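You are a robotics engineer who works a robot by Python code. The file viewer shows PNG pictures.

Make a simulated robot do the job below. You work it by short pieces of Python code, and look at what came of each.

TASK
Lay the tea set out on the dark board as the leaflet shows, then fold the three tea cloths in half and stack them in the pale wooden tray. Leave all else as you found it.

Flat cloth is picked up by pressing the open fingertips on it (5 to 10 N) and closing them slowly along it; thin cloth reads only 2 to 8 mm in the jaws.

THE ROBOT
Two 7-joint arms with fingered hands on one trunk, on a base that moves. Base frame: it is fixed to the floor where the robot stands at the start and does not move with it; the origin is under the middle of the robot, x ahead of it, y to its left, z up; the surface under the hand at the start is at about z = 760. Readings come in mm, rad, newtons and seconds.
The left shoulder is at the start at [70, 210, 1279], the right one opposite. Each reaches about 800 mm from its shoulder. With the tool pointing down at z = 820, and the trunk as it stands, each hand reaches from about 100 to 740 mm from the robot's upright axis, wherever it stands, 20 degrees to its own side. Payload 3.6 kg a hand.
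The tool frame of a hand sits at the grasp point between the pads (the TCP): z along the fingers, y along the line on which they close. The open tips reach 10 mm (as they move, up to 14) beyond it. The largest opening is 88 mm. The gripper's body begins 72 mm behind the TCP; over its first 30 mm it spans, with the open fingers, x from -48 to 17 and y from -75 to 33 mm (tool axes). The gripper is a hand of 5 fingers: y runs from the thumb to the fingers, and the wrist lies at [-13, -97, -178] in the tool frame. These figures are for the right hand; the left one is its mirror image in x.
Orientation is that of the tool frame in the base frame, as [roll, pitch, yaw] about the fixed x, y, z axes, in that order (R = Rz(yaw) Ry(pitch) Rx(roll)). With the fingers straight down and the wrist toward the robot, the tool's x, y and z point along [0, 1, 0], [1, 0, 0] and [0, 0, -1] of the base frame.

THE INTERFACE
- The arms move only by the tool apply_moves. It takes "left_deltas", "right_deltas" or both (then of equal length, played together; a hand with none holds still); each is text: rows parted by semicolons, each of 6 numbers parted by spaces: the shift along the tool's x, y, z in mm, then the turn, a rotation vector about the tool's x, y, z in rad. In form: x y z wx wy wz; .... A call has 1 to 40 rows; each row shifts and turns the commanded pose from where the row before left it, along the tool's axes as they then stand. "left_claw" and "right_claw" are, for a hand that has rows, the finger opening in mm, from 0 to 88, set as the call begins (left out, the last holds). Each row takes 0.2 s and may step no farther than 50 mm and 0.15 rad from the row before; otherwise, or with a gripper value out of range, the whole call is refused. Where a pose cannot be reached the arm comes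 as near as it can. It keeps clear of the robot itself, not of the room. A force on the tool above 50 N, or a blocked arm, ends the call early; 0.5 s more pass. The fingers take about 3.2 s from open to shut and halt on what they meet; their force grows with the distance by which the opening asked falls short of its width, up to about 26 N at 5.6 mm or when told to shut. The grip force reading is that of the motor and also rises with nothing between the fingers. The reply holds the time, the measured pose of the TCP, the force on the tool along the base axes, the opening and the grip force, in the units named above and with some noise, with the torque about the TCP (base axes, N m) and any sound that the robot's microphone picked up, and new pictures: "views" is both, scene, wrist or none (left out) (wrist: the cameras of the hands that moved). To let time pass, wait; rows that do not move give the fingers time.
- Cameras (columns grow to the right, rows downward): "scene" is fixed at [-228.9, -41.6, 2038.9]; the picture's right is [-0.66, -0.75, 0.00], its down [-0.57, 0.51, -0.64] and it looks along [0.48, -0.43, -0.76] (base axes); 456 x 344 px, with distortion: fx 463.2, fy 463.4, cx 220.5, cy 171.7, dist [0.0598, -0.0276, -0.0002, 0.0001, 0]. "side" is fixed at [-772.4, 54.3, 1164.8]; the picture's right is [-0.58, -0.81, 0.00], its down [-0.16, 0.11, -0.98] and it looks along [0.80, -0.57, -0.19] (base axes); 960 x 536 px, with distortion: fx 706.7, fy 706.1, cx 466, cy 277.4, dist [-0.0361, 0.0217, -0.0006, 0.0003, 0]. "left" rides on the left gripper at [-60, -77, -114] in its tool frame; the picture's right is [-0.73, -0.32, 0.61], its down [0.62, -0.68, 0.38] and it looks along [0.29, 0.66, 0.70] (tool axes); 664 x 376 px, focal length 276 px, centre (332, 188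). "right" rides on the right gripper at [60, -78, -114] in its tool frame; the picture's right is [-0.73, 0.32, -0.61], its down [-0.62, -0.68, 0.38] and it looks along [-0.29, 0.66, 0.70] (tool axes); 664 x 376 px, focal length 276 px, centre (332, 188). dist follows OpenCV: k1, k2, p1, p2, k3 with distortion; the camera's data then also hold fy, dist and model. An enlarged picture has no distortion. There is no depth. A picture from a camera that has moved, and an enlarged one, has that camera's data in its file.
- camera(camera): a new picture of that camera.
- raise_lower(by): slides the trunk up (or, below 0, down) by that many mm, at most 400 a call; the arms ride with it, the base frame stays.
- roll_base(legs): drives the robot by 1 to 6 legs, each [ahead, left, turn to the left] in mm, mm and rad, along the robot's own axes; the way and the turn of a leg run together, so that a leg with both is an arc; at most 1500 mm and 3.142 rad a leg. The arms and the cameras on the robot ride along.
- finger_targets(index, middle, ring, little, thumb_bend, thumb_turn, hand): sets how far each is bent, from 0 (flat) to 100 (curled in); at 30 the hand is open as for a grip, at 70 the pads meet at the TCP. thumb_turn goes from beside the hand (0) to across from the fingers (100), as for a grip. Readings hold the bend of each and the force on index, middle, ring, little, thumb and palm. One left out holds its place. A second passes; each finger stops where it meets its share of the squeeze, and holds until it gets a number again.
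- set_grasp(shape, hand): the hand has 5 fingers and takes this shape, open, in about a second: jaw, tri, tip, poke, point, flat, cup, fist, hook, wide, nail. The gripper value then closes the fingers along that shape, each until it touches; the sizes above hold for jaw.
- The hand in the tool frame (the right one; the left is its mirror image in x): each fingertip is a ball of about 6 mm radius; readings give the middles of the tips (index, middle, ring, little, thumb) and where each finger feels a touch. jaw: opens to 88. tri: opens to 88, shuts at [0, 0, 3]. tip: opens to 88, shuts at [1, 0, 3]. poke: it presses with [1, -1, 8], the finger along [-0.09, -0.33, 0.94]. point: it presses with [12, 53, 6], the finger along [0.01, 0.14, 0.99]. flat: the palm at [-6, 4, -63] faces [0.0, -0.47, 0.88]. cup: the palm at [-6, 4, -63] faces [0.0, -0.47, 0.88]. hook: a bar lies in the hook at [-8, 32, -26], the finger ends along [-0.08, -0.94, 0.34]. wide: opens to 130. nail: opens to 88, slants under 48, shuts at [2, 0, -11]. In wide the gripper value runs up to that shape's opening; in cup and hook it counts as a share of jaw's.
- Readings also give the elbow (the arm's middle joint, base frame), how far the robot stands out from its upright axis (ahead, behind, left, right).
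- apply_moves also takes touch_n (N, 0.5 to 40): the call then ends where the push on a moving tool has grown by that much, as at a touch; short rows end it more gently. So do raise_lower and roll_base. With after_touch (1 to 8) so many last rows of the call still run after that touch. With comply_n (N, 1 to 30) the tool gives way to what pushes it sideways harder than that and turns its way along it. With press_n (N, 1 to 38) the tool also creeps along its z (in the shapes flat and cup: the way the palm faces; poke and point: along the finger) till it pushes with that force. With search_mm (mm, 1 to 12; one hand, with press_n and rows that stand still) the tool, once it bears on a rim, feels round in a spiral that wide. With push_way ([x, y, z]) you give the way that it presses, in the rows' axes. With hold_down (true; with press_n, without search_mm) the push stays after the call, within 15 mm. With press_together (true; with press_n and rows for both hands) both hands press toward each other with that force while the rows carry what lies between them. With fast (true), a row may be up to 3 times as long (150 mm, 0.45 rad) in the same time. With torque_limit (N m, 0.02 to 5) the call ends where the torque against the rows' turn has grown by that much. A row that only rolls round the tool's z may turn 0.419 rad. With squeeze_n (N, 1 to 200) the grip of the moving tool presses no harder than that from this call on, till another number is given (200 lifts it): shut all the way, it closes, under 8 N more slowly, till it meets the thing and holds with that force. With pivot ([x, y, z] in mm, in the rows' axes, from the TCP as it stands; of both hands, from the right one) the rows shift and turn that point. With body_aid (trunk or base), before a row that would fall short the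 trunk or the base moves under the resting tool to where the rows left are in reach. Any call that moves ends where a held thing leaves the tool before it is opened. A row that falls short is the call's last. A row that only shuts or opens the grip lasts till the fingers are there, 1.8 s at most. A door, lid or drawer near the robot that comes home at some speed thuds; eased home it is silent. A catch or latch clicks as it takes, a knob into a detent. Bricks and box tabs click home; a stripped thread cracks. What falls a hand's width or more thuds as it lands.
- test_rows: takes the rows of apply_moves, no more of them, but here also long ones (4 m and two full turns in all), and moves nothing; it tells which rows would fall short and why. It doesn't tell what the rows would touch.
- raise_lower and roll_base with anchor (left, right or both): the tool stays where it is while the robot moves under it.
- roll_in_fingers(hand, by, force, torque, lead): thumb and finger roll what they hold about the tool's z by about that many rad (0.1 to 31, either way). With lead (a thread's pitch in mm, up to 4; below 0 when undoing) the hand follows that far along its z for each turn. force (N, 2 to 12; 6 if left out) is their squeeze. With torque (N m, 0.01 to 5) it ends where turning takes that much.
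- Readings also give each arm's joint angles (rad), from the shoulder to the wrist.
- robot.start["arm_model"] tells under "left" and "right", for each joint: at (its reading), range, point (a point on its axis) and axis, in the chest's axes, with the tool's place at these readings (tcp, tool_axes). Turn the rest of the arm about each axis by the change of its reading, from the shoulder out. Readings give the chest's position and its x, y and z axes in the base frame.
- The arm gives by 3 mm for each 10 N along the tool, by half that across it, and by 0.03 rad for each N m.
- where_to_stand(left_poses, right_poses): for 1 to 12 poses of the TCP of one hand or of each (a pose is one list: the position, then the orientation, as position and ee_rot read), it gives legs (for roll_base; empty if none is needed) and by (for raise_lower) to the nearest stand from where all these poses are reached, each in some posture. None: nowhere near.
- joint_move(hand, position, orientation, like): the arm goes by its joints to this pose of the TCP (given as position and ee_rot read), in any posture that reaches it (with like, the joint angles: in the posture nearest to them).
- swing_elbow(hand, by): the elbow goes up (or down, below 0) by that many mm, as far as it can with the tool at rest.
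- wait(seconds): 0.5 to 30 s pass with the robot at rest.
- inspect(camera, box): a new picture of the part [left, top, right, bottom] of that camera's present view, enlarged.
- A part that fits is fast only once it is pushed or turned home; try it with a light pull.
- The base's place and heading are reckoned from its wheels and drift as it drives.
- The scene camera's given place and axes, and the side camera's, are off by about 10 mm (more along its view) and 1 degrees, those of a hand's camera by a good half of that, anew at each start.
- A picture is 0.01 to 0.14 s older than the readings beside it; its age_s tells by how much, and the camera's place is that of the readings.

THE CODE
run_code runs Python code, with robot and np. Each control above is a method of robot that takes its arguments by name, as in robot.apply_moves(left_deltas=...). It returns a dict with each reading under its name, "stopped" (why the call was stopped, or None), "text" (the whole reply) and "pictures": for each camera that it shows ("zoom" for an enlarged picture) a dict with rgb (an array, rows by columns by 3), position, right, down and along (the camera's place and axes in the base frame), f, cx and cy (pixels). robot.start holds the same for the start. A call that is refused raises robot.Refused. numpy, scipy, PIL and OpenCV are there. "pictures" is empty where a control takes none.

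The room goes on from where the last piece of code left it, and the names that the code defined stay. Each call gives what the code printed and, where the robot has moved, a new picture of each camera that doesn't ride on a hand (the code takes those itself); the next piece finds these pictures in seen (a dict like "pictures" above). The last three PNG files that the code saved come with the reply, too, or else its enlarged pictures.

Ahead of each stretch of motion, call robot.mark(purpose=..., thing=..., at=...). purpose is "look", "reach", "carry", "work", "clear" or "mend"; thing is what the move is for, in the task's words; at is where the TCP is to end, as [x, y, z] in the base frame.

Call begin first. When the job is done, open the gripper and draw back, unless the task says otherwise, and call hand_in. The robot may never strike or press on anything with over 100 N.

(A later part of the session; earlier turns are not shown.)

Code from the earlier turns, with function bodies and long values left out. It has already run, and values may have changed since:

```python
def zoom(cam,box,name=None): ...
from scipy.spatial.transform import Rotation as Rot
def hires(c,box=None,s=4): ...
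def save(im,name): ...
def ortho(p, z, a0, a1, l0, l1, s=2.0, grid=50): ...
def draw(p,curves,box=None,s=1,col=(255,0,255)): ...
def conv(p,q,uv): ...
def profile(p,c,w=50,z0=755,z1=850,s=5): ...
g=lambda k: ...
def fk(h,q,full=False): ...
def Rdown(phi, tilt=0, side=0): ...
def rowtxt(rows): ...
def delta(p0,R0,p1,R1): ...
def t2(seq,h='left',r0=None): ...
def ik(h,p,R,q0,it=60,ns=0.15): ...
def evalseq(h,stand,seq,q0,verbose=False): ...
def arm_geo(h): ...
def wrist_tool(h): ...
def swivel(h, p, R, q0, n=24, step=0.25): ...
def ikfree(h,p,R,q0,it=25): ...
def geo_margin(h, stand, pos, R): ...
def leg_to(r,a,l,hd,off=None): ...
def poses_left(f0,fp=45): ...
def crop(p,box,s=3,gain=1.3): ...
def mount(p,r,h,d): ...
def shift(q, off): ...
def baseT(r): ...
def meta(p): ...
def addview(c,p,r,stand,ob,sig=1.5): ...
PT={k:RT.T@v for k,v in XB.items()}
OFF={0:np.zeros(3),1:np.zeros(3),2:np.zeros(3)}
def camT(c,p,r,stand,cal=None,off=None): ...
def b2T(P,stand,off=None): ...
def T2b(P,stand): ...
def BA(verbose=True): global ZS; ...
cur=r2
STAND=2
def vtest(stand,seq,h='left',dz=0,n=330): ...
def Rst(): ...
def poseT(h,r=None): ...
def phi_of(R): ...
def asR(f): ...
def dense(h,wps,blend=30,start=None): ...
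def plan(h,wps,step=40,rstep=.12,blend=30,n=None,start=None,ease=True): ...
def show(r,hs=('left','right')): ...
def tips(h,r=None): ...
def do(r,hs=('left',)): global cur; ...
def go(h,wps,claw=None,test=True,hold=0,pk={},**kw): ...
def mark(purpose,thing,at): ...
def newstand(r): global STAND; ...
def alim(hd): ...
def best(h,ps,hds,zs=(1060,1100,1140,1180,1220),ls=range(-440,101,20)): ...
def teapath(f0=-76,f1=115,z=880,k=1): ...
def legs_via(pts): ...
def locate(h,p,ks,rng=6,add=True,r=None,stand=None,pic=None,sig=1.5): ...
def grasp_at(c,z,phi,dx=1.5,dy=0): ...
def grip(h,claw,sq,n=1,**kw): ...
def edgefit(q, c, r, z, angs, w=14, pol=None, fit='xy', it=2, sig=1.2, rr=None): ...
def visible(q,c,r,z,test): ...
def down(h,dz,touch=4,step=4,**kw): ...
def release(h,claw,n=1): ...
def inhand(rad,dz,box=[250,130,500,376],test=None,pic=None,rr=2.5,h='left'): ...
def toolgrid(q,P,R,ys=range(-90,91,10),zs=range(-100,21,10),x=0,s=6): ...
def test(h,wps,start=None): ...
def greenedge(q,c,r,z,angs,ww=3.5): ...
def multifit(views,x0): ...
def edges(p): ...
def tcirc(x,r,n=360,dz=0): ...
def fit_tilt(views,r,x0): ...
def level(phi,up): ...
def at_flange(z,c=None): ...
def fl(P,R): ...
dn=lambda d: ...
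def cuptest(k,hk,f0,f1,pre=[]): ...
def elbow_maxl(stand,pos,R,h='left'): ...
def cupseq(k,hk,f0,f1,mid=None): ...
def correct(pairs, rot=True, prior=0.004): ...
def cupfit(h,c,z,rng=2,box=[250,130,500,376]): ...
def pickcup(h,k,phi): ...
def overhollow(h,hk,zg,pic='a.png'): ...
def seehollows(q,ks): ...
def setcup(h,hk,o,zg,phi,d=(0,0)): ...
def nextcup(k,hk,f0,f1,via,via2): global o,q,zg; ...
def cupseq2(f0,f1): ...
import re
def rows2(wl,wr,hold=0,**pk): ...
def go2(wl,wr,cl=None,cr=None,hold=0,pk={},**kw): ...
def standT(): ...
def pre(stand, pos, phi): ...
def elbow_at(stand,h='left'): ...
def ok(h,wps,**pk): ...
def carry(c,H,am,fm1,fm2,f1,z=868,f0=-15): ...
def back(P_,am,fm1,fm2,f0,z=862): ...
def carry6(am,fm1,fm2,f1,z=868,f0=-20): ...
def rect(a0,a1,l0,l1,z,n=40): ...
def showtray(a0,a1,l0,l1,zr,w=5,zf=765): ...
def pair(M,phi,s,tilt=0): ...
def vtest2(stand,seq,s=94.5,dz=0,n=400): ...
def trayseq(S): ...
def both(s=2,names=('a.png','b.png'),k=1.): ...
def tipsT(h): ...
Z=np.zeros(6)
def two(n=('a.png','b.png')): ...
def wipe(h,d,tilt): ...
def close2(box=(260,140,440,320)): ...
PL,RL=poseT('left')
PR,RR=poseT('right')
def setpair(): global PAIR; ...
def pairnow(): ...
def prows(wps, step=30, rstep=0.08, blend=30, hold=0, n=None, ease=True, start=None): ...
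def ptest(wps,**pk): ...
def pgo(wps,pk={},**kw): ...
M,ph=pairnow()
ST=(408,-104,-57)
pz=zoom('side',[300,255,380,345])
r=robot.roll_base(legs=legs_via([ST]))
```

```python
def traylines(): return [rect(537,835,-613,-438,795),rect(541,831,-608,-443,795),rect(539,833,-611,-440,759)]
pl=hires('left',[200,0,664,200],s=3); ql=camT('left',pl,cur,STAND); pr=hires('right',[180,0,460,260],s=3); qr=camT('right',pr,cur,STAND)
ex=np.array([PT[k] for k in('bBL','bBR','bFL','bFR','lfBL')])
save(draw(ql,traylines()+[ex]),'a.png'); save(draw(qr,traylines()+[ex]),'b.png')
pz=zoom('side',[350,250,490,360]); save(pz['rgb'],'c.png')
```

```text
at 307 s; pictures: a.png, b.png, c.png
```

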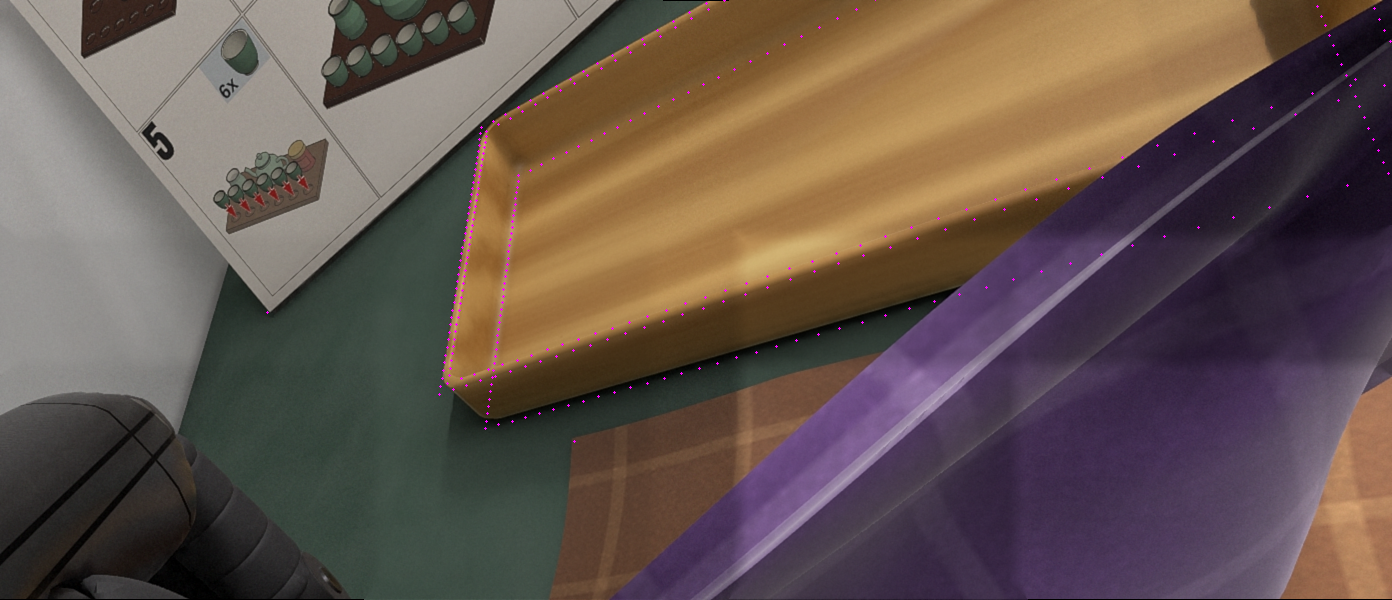

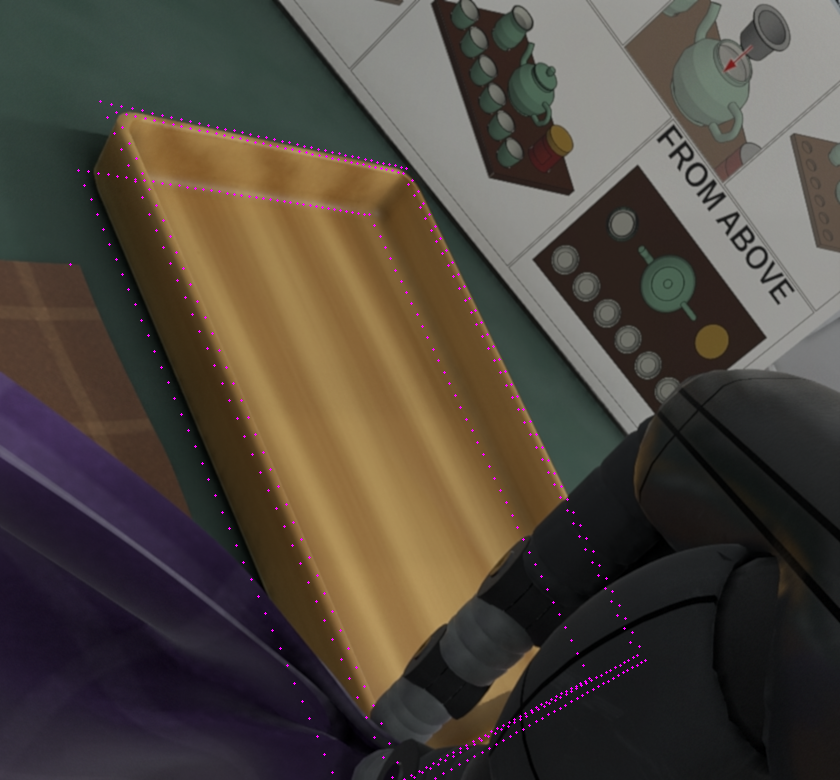

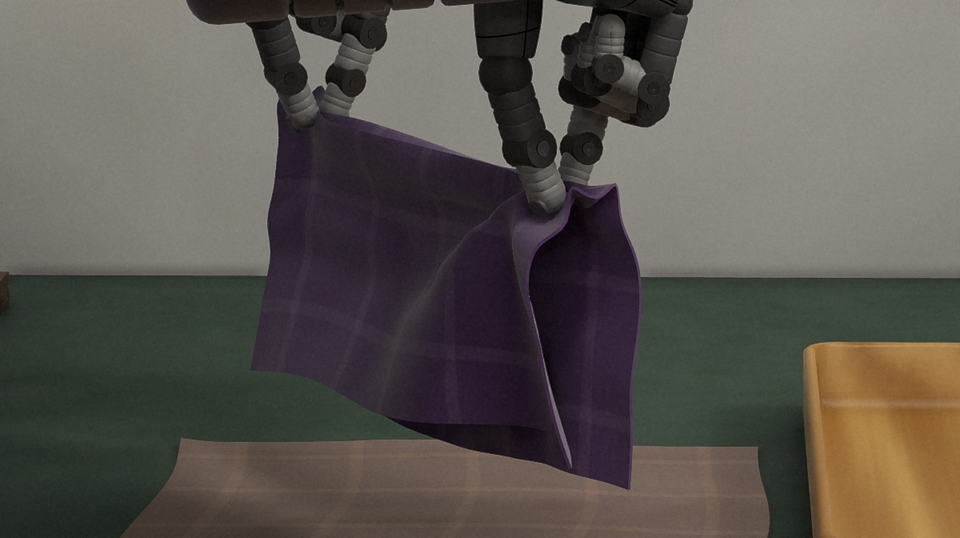

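```python
OFF[STAND]=OFF[STAND]+[0.5,2,0]
pgo([((668,-440,924),-74),((686,-560,922),-90),((686,-590,905),-90)],pk=dict(step=28,blend=40))
def sidez(box=(470,240,630,390),n='c.png',marks=[]):
    p=hires('side',list(box),s=6); q=camT('side',p,cur,STAND); save(draw(q,marks) if len(marks) else p['rgb'],n); return q
def grid_al(a):
    return [np.array([[a,l,z] for l in np.arange(-620,-430,10) for z in np.arange(765,930,10)],float)]
qs=sidez(marks=grid_al(562))
ql,qr=two()
```

```text
t 310.2 stopped None base [ 411.8 -102.6] -55.8 chest z 1381.0
  left [ 780.9 -589.6  905. ] phi -89.9 z [-0.003, -0.02] F [-4.4  2.6 -4. ] w 2.8 gf 7.8 ff [0.0, 0.0, 0.1, 0.0, 0.1, 0.0] elbow [ 805.9 -221.2 1204. ] q [0.94, 0.26, -1.44, 0.94, 0.91, -0.53, 0.27]
  right [ 592.5 -590.2  905.4] phi -90.1 z [0.002, -0.016] F [-0.3  0.9  2.1] w 0.5 gf 7.8 ff [0.0, 0.0, 0.0, 0.0, 0.1, 0.0] elbow [ 326.5 -338.3 1083. ] q [0.17, 0.01, -0.45, 1.52, -0.49, -1.33, 1.09]
  > left joints allow a turn about the tool's z of: [0.0, -1.396]
  > right joints allow a turn about the tool's z of: [0.175, -2.967]
pair [ 686.7 -589.9  905.2] -89.8 188.4
at 311 s; pictures: scene, side, c.png, a.png, b.png
```

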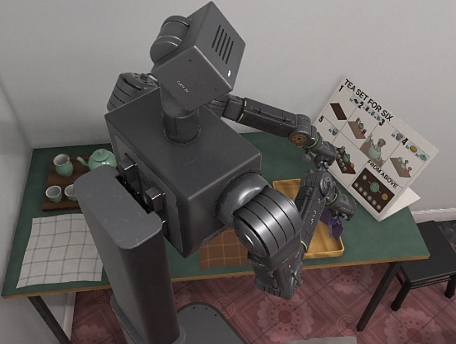

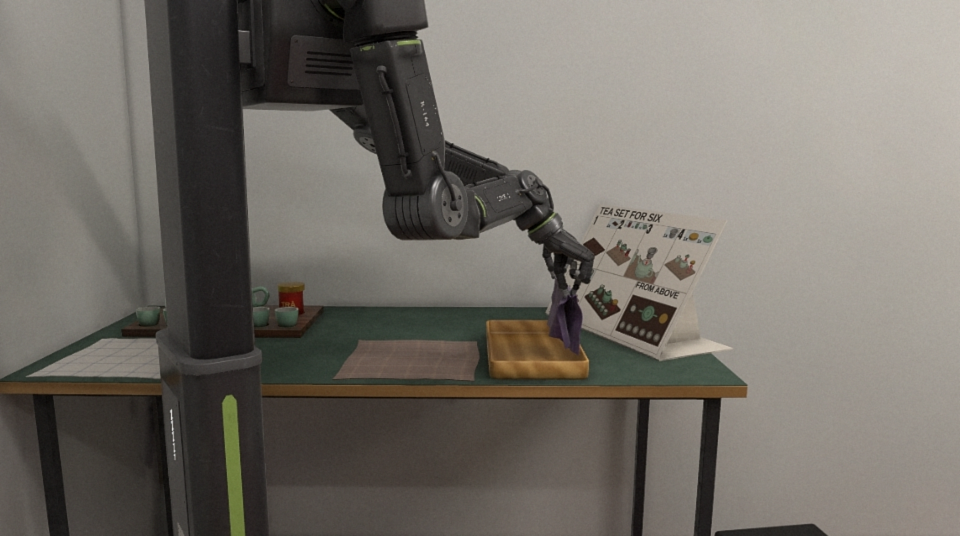

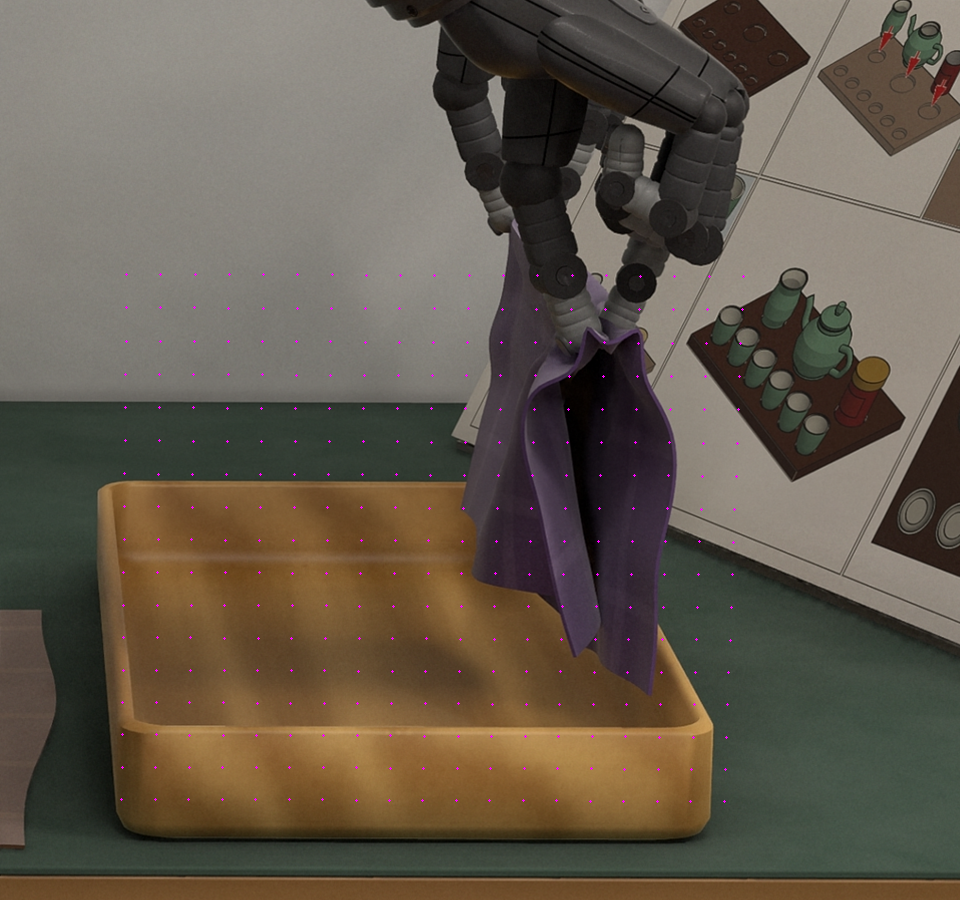

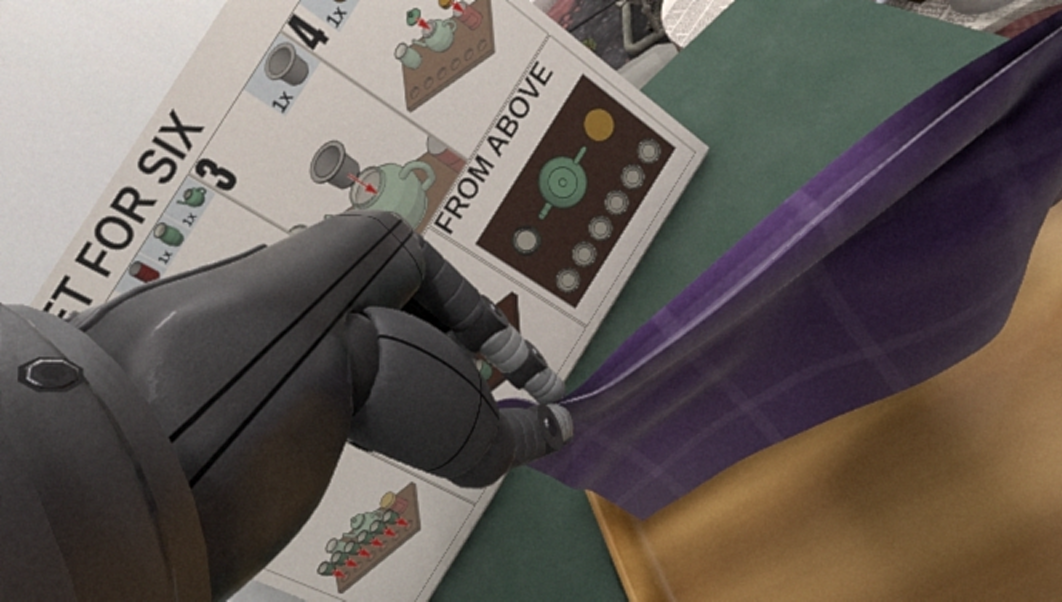

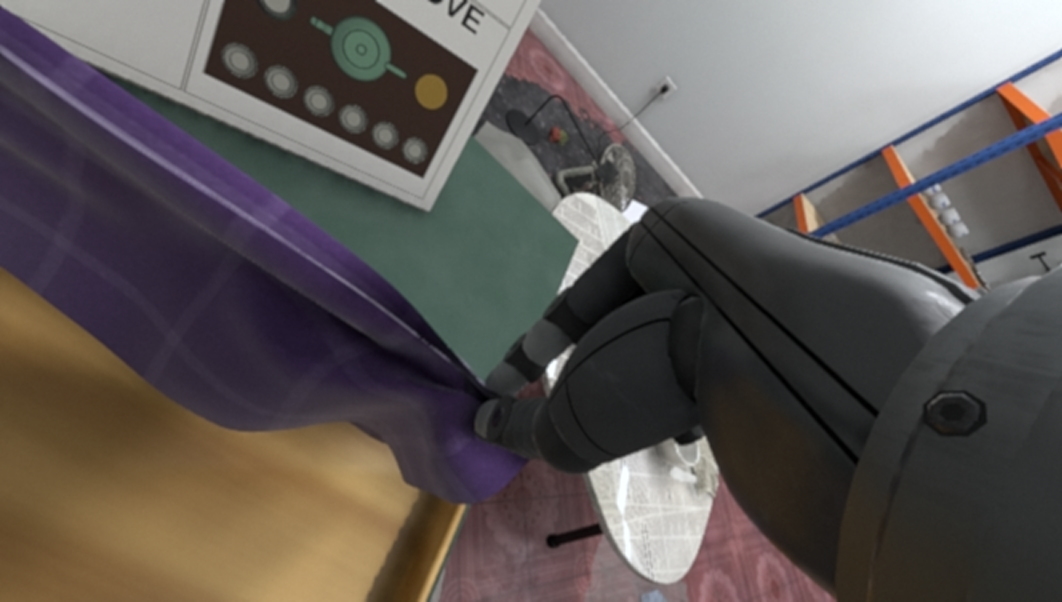

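```python
lay=[((686,-591,882),-90),((686,-575,867),-90),((686,-548,844),-90),((686,-520,815),-90),((686,-501,792),-90),((686,-492,783),-90)]
pgo(lay,pk=dict(step=11,blend=10))
qs=sidez(box=(470,290,630,390))
ql,qr=two()
```

```text
t 314.5 stopped None base [ 411.8 -102.6] -55.8 chest z 1381.4
  left [ 780.5 -491.6  782.6] phi -90.0 z [0.004, -0.02] F [-5.3  2.7 -2.9] w 2.8 gf 7.1 ff [0.0, 0.1, 0.0, 0.0, 0.1, 0.1] elbow [ 787.8 -168.9 1151. ] q [0.69, 0.31, -1.46, 0.84, 0.73, -0.25, 0.32]
  right [ 591.  -491.9  782.6] phi -89.6 z [0.0, -0.02] F [0.3 0.3 2. ] w 0.5 gf 7.9 ff [0.1, 0.1, 0.1, 0.0, 0.0, 0.0] elbow [ 321.8 -309.6 1079. ] q [0.1, -0.01, -0.7, 1.17, -0.65, -1.13, 1.54]
  > left joints allow a turn about the tool's z of: [0.0, -1.396]
  > right joints allow a turn about the tool's z of: [0.175, -1.571]
pair [ 685.7 -491.7  782.6] -89.9 189.5
at 315 s; pictures: scene, side, c.png, a.png, b.png
```

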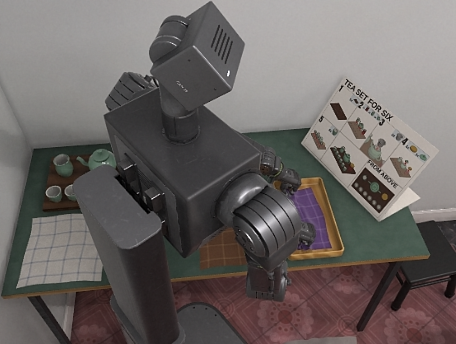

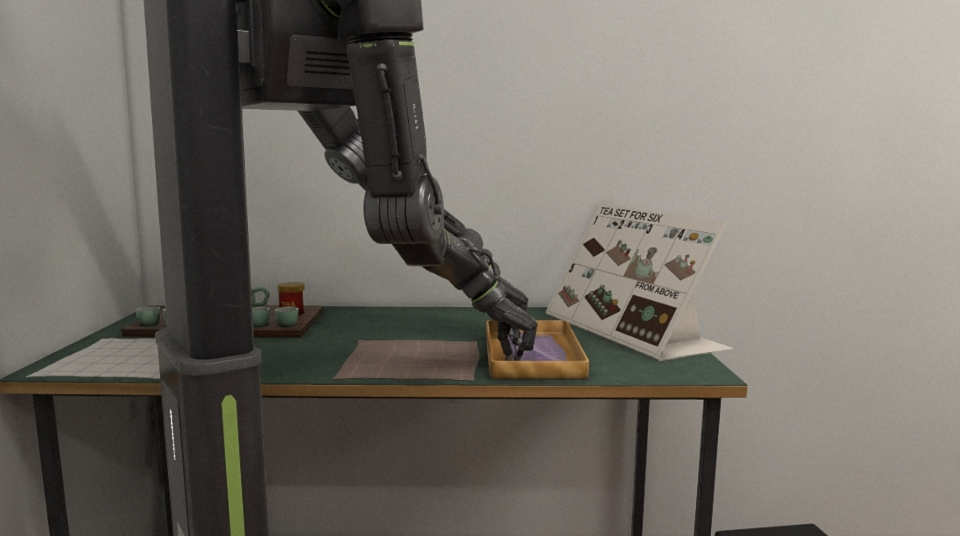

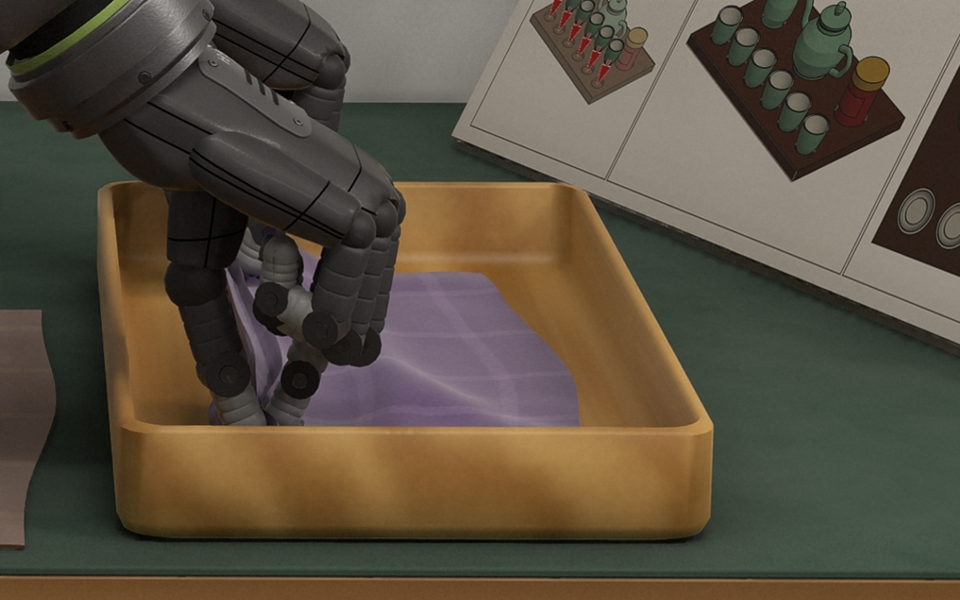

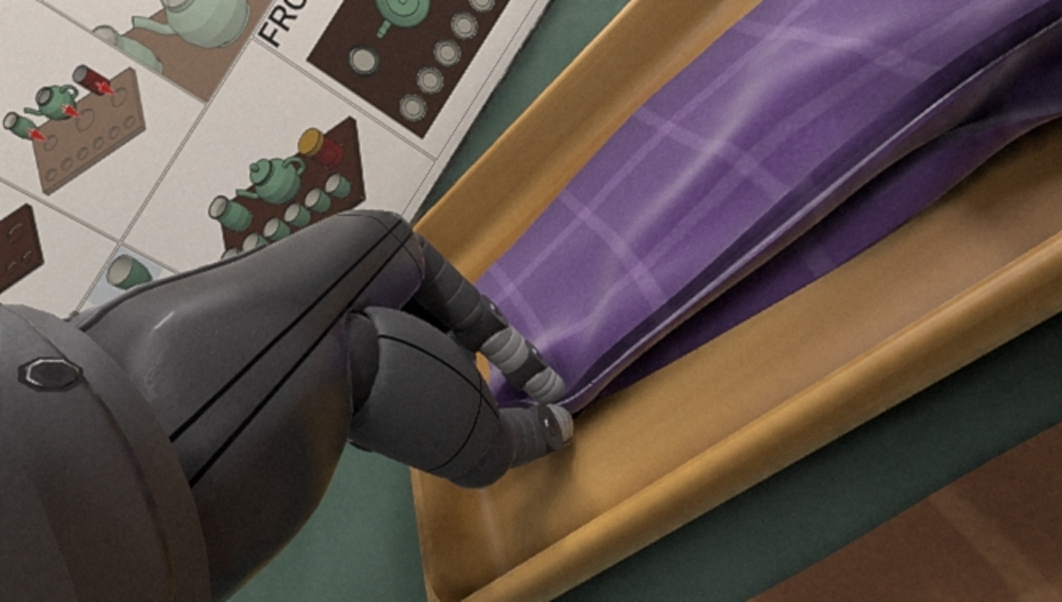

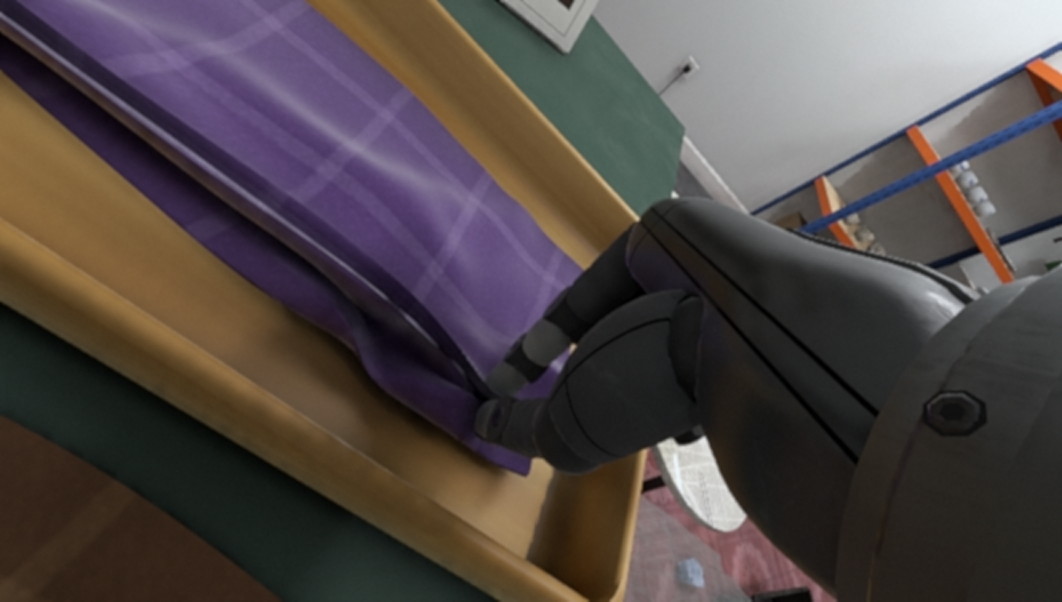

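```python
ql,qr=both(s=3,k=.75)
def br(im,g=.7): return (255*(im/255.)**g).astype(np.uint8)
save(br(np.hstack([ortho(ql,768,530,840,-630,-420,s=3),ortho(qr,768,530,840,-630,-420,s=3)])),'c.png')
```

```text
at 315 s; pictures: a.png, b.png, c.png
```

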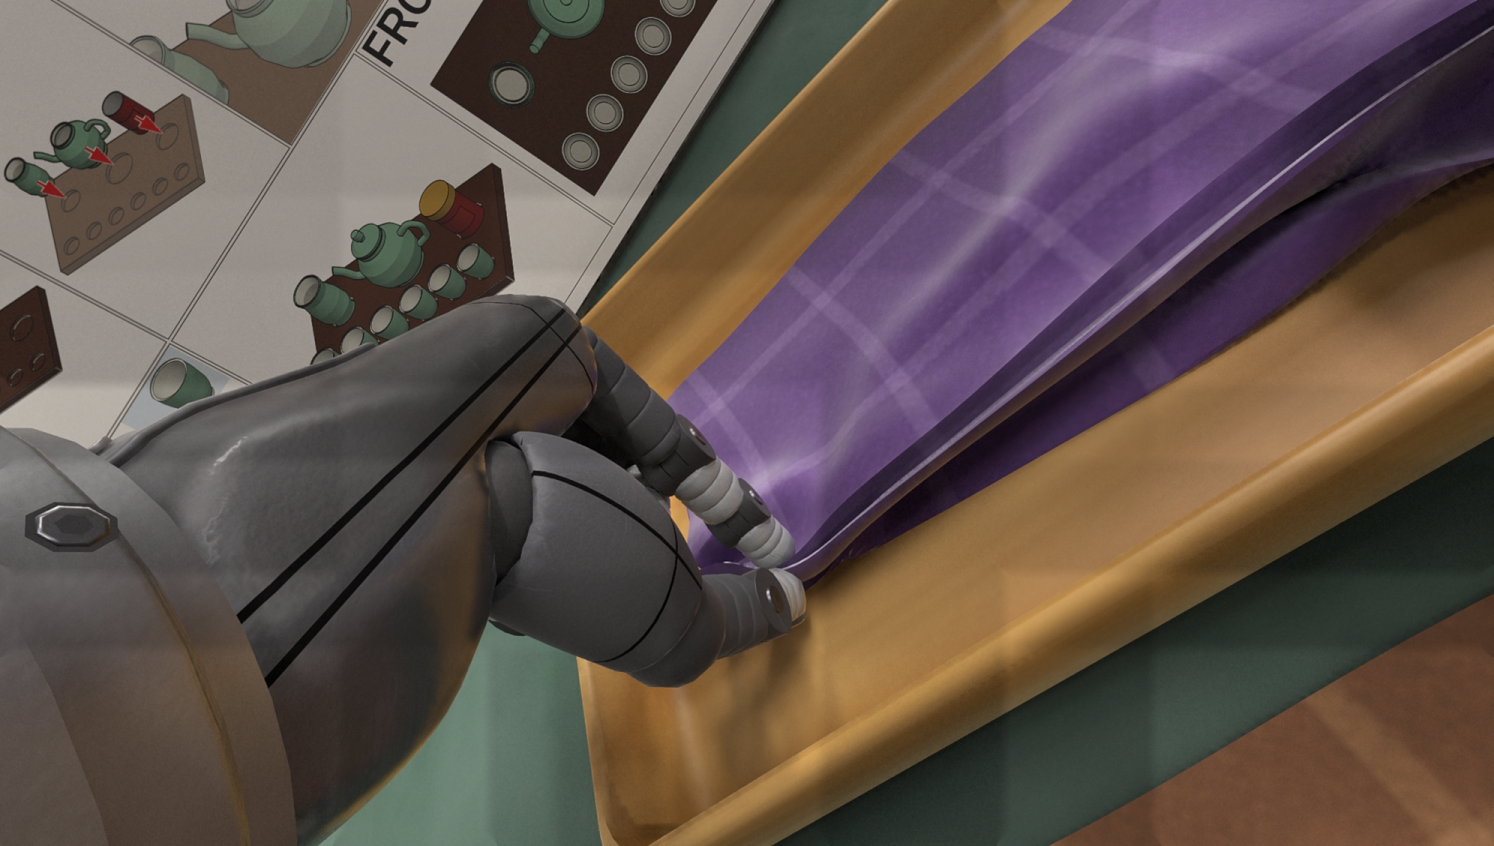

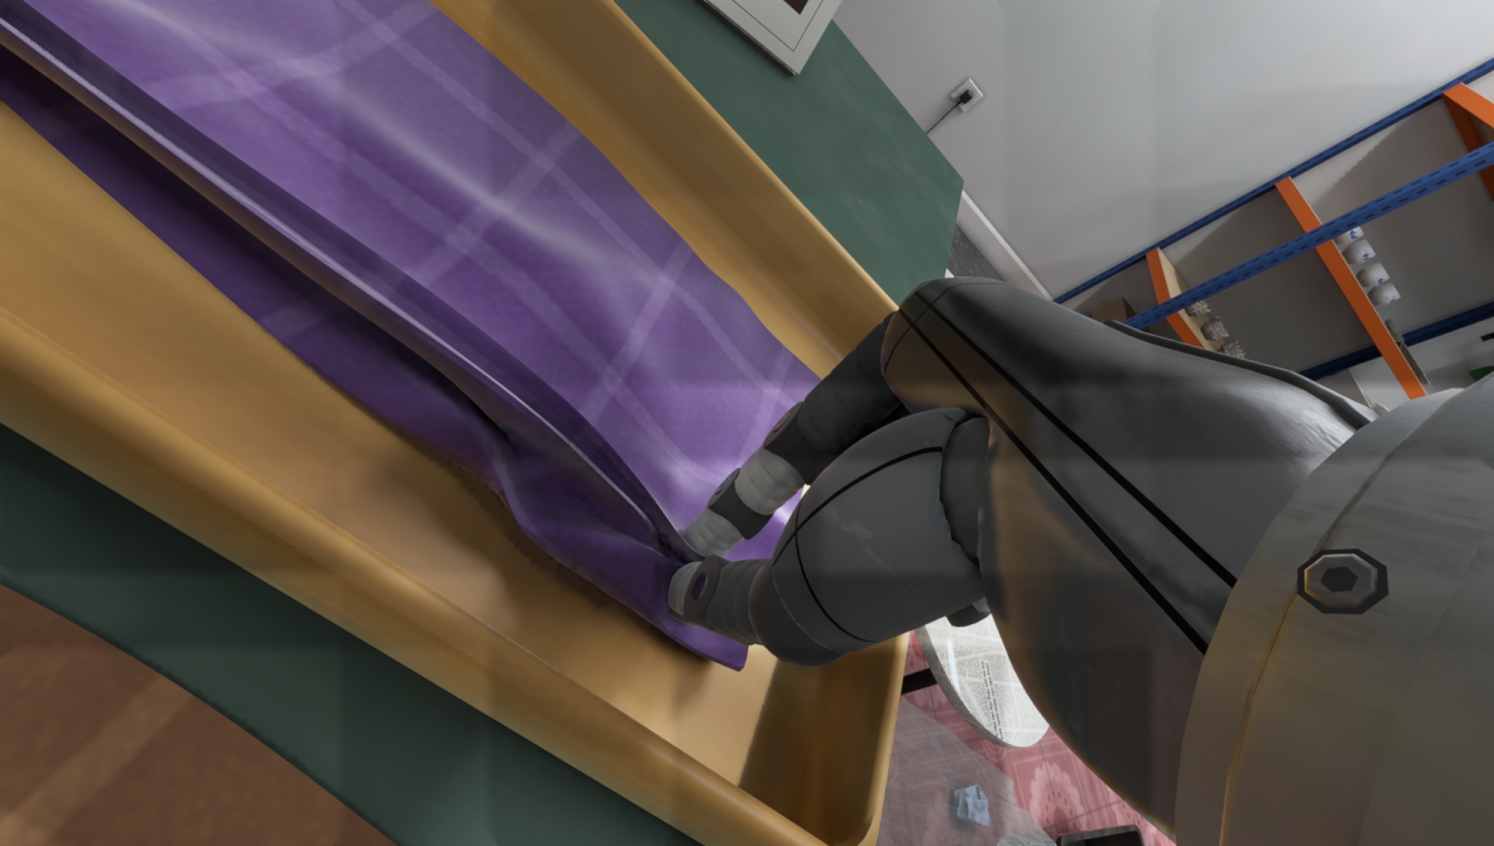

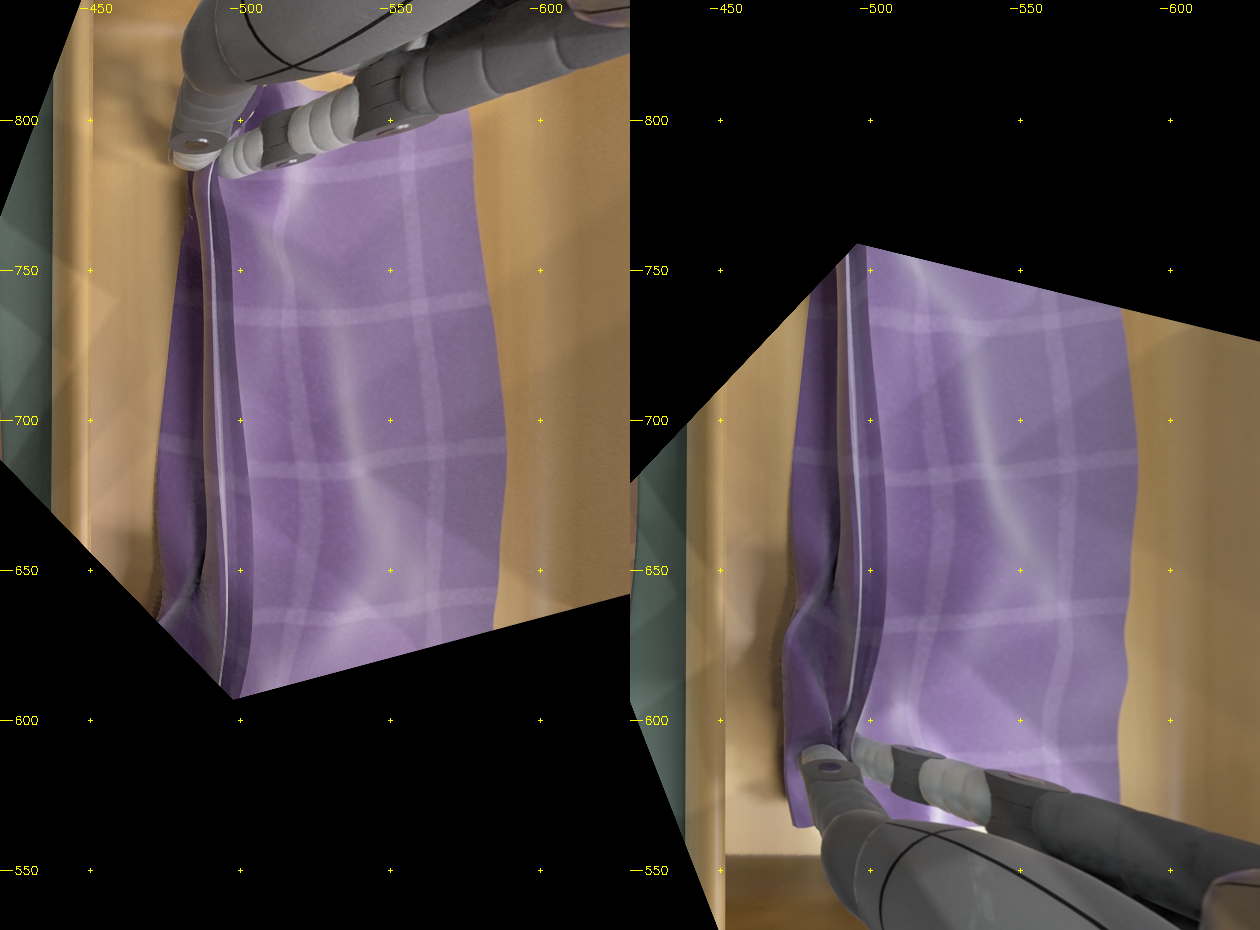

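```python
SN=tuple(standT()); print(SN)
def sweep(S,z0=0): return [((686,-432,880+z0),-90,1,S),((686,-467,850+z0),-90,1,S),((686,-497,822+z0),-90,1,S),((686,-532,798+z0),-90,1,S),((686,-572,783+z0),-90,1,S)]
for dz in(-30,-45,-60,-75):
    seq=[((686,-492,783-dz),-90,1,SN),((686,-480,860-dz),-90,1,SN),((686,-430,880),-90,1,SN)]
    print(dz,vtest2(SN,sweep(SN),s=94.2,dz=dz),'|',ptest([((686,-500,870),-90),((686,-432,880-dz),-90)]))
for S in[(425,-112,-65),(430,-112,-72),(420,-112,-60)]:
  for dz in(0,-25,-50):
    print(S,dz,vtest2(SN,sweep(S),s=94.2,dz=dz))
```

```text
(np.float64(411.81862417101445), np.float64(-102.64356310691802), np.float64(-55.74227567932567))
-30 OK | OK 8
-45 OK | OK 8
-60 OK | OK 8
-75 OK | OK 9
(425, -112, -65) 0 OK
(425, -112, -65) -25 OK
(425, -112, -65) -50 OK
(430, -112, -72) 0 OK
(430, -112, -72) -25 OK
(430, -112, -72) -50 OK
(420, -112, -60) 0 OK
(420, -112, -60) -25 OK
(420, -112, -60) -50 OK
at 315 s; pictures: scene, side
```

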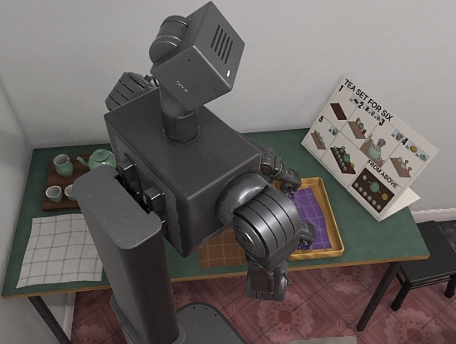

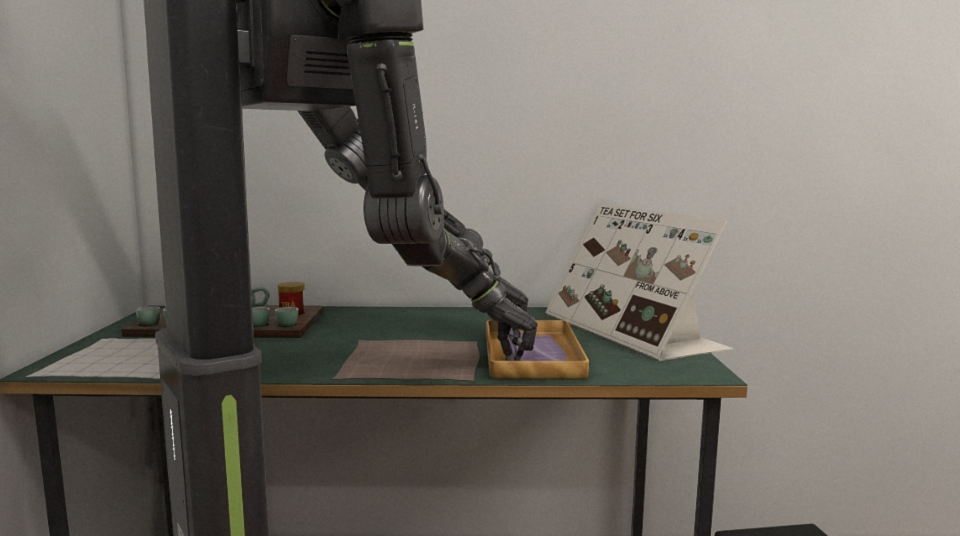

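```python
up=[((686,-505,870),-90),((686,-480,915),-90),((686,-420,915),-90),((686,-415,884),-90)]
sw=[(e[0],-90) for e in sweep(SN)]
print(ptest(up,step=22,blend=20),ptest(up+sw,step=22,blend=20))
for dz in(0,-15): print(vtest2(SN,sweep(SN),s=94.2,dz=dz))
print(robot.test_rows(**prows(up+sw,step=22,blend=20))['text'])
```

```text
OK 12 l row 19: the arm is stretched
l row 5: the arm is stretched
l row 5: the arm is stretched
left hand would fall short: row 19, 20, 21 (row 19: the arm is stretched; short by 5.0 mm and 0.0 rad; the last pose is in reach with the trunk moved by -150.0 mm; with body_aid the robot looks for a place from which the rows are in reach)
left fingertips at the last pose, as now bent (base frame): [[295.0, -917.0, 781.0], [303.0, -922.0, 832.0], [315.0, -928.0, 838.0], [324.0, -933.0, 842.0], [304.0, -910.0, 781.0]]
right fingertips at the last pose, as now bent (base frame): [[145.0, -808.0, 781.0], [138.0, -802.0, 832.0], [128.0, -792.0, 838.0], [121.0, -785.0, 842.0], [149.0, -796.0, 780.0]]
at 315 s; pictures: scene, side
```

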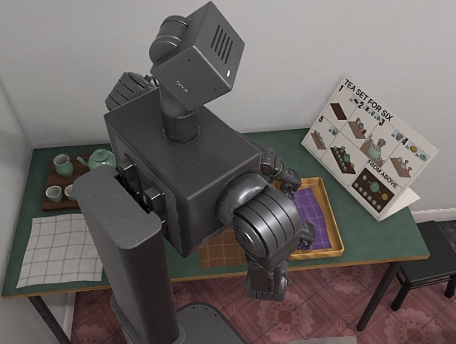

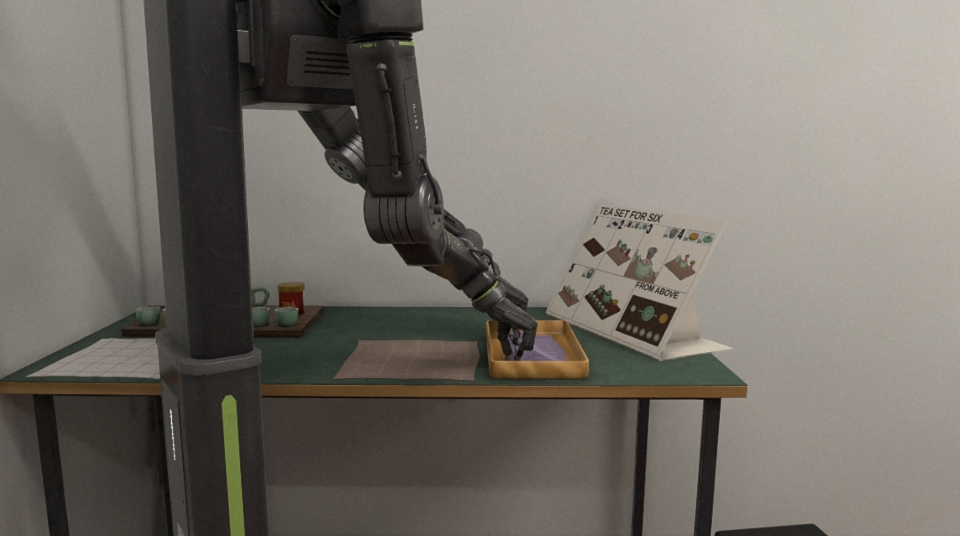

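```python
mark('mend','purple tea cloth',(592,-572,783))
pgo([((686,-505,872),-90),((686,-478,918),-90),((686,-416,922),-90)],pk=dict(step=20,blend=25))
do(robot.raise_lower(by=-40),('left','right'))
qs=sidez(box=(440,240,600,390))
print(ptest(sw,step=11,blend=10))
```

```text
t 319.2 stopped None base [ 411.8 -102.6] -55.8 chest z 1381.9
  left [ 780.9 -416.4  923.1] phi -89.8 z [-0.005, -0.011] F [-5.1  3.  -3.7] w 2.8 gf 8.2 ff [0.0, 0.0, 0.1, 0.0, 0.0, 0.0] elbow [ 874.4  -53.2 1201. ] q [0.64, 0.81, -1.3, 1.77, 0.5, -0.7, 0.6]
  right [ 592.  -416.4  922.3] phi -89.9 z [-0.002, -0.018] F [0.3 0.7 1.1] w 0.5 gf 7.6 ff [0.1, 0.0, 0.0, 0.0, 0.0, 0.0] elbow [ 490.5 -490.  1317. ] q [1.43, -0.14, -2.48, 1.81, 0.89, -1.41, 2.91]
  > left joints allow a turn about the tool's z of: [0.349, -0.873]
  > right joints allow a turn about the tool's z of: [0.175, -6.283]
pair [ 686.4 -416.4  922.7] -90.0 188.9
t 320.5 stopped None base [ 411.8 -102.6] -55.8 chest z 1341.8
  left [ 781.4 -416.5  883.3] phi -89.8 z [-0.005, -0.011] F [-5.5  2.5 -3.1] w 2.8 gf 7.9 ff [0.1, 0.0, 0.1, 0.1, 0.0, 0.1] elbow [ 875.6  -54.8 1163. ] q [0.65, 0.81, -1.31, 1.77, 0.5, -0.7, 0.61]
  right [ 591.6 -415.6  881.9] phi -89.9 z [-0.002, -0.018] F [-0.3  0.2  1.4] w 0.5 gf 7.3 ff [0.0, 0.1, 0.1, 0.1, 0.0, 0.0] elbow [ 491.3 -489.4 1277. ] q [1.43, -0.15, -2.49, 1.81, 0.9, -1.41, 2.92]
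OK 19
at 321 s; pictures: scene, side, c.png
```

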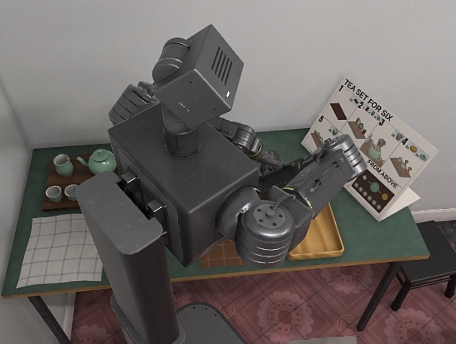

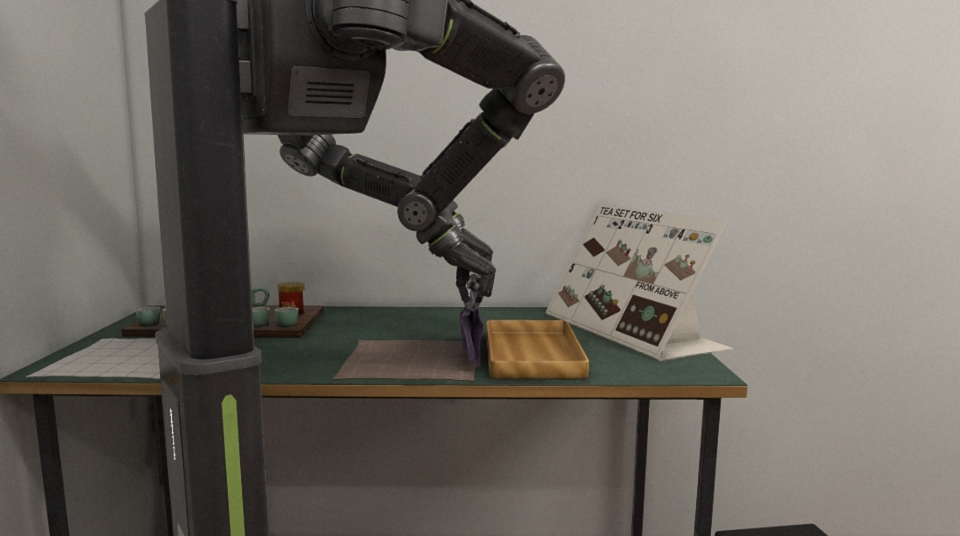

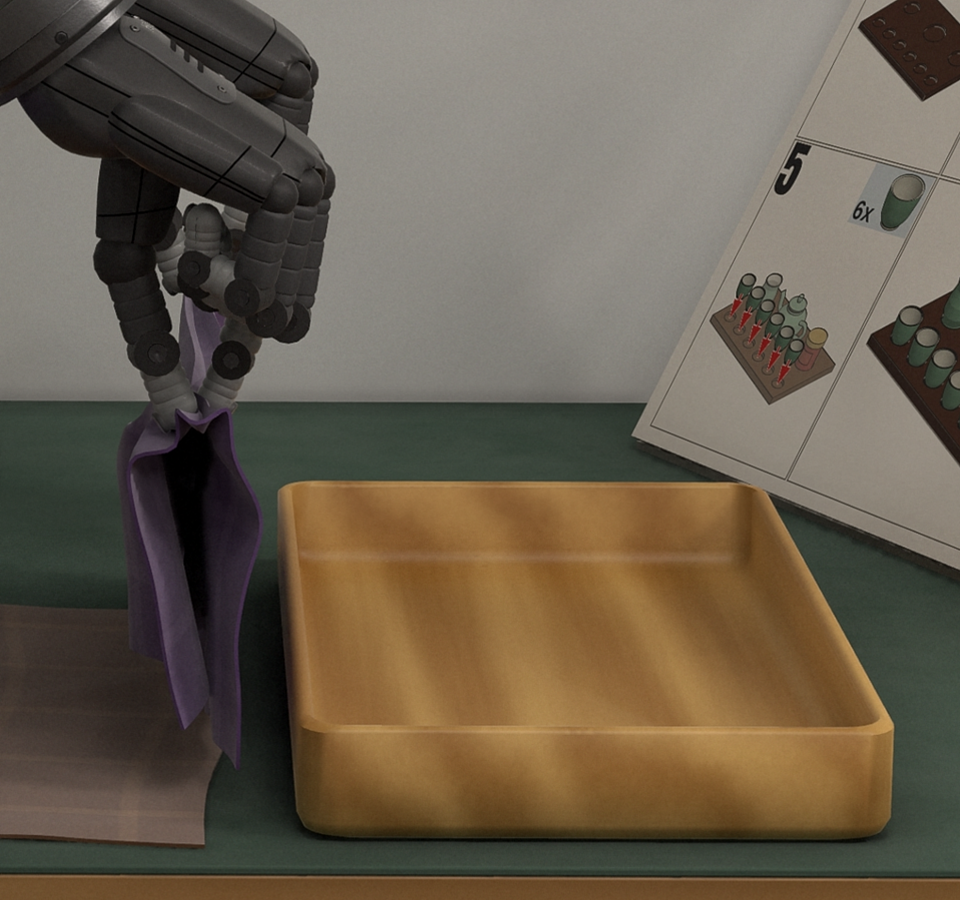

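```python
pgo(sw,pk=dict(step=11,blend=10))
qs=sidez(box=(470,290,630,390))
ql,qr=two()
```

```text
t 325.2 stopped None base [ 411.8 -102.6] -55.8 chest z 1342.1
  left [ 779.9 -573.4  781.5] phi -89.9 z [0.003, -0.02] F [-5.1  3.3 -3.6] w 2.8 gf 7.5 ff [0.0, 0.0, 0.1, 0.1, 0.1, 0.1] elbow [ 742.1 -243.9 1138. ] q [0.84, 0.05, -1.46, 0.45, 1.34, -0.29, -0.26]
  right [ 590.8 -573.2  782.6] phi -89.9 z [-0.002, -0.016] F [-0.7  0.8  1.7] w 0.5 gf 7.6 ff [0.0, 0.1, 0.0, 0.0, 0.0, 0.0] elbow [ 376.5 -513.2 1170. ] q [1.02, 0.23, -2.12, 1.22, 0.47, -1.16, 2.31]
  > left joints allow a turn about the tool's z of: [0.0, 0.0]
  > right joints allow a turn about the tool's z of: [1.047, -2.443]
pair [ 685.3 -573.3  782. ] -90.0 189.0
at 325 s; pictures: scene, side, c.png, a.png, b.png
```

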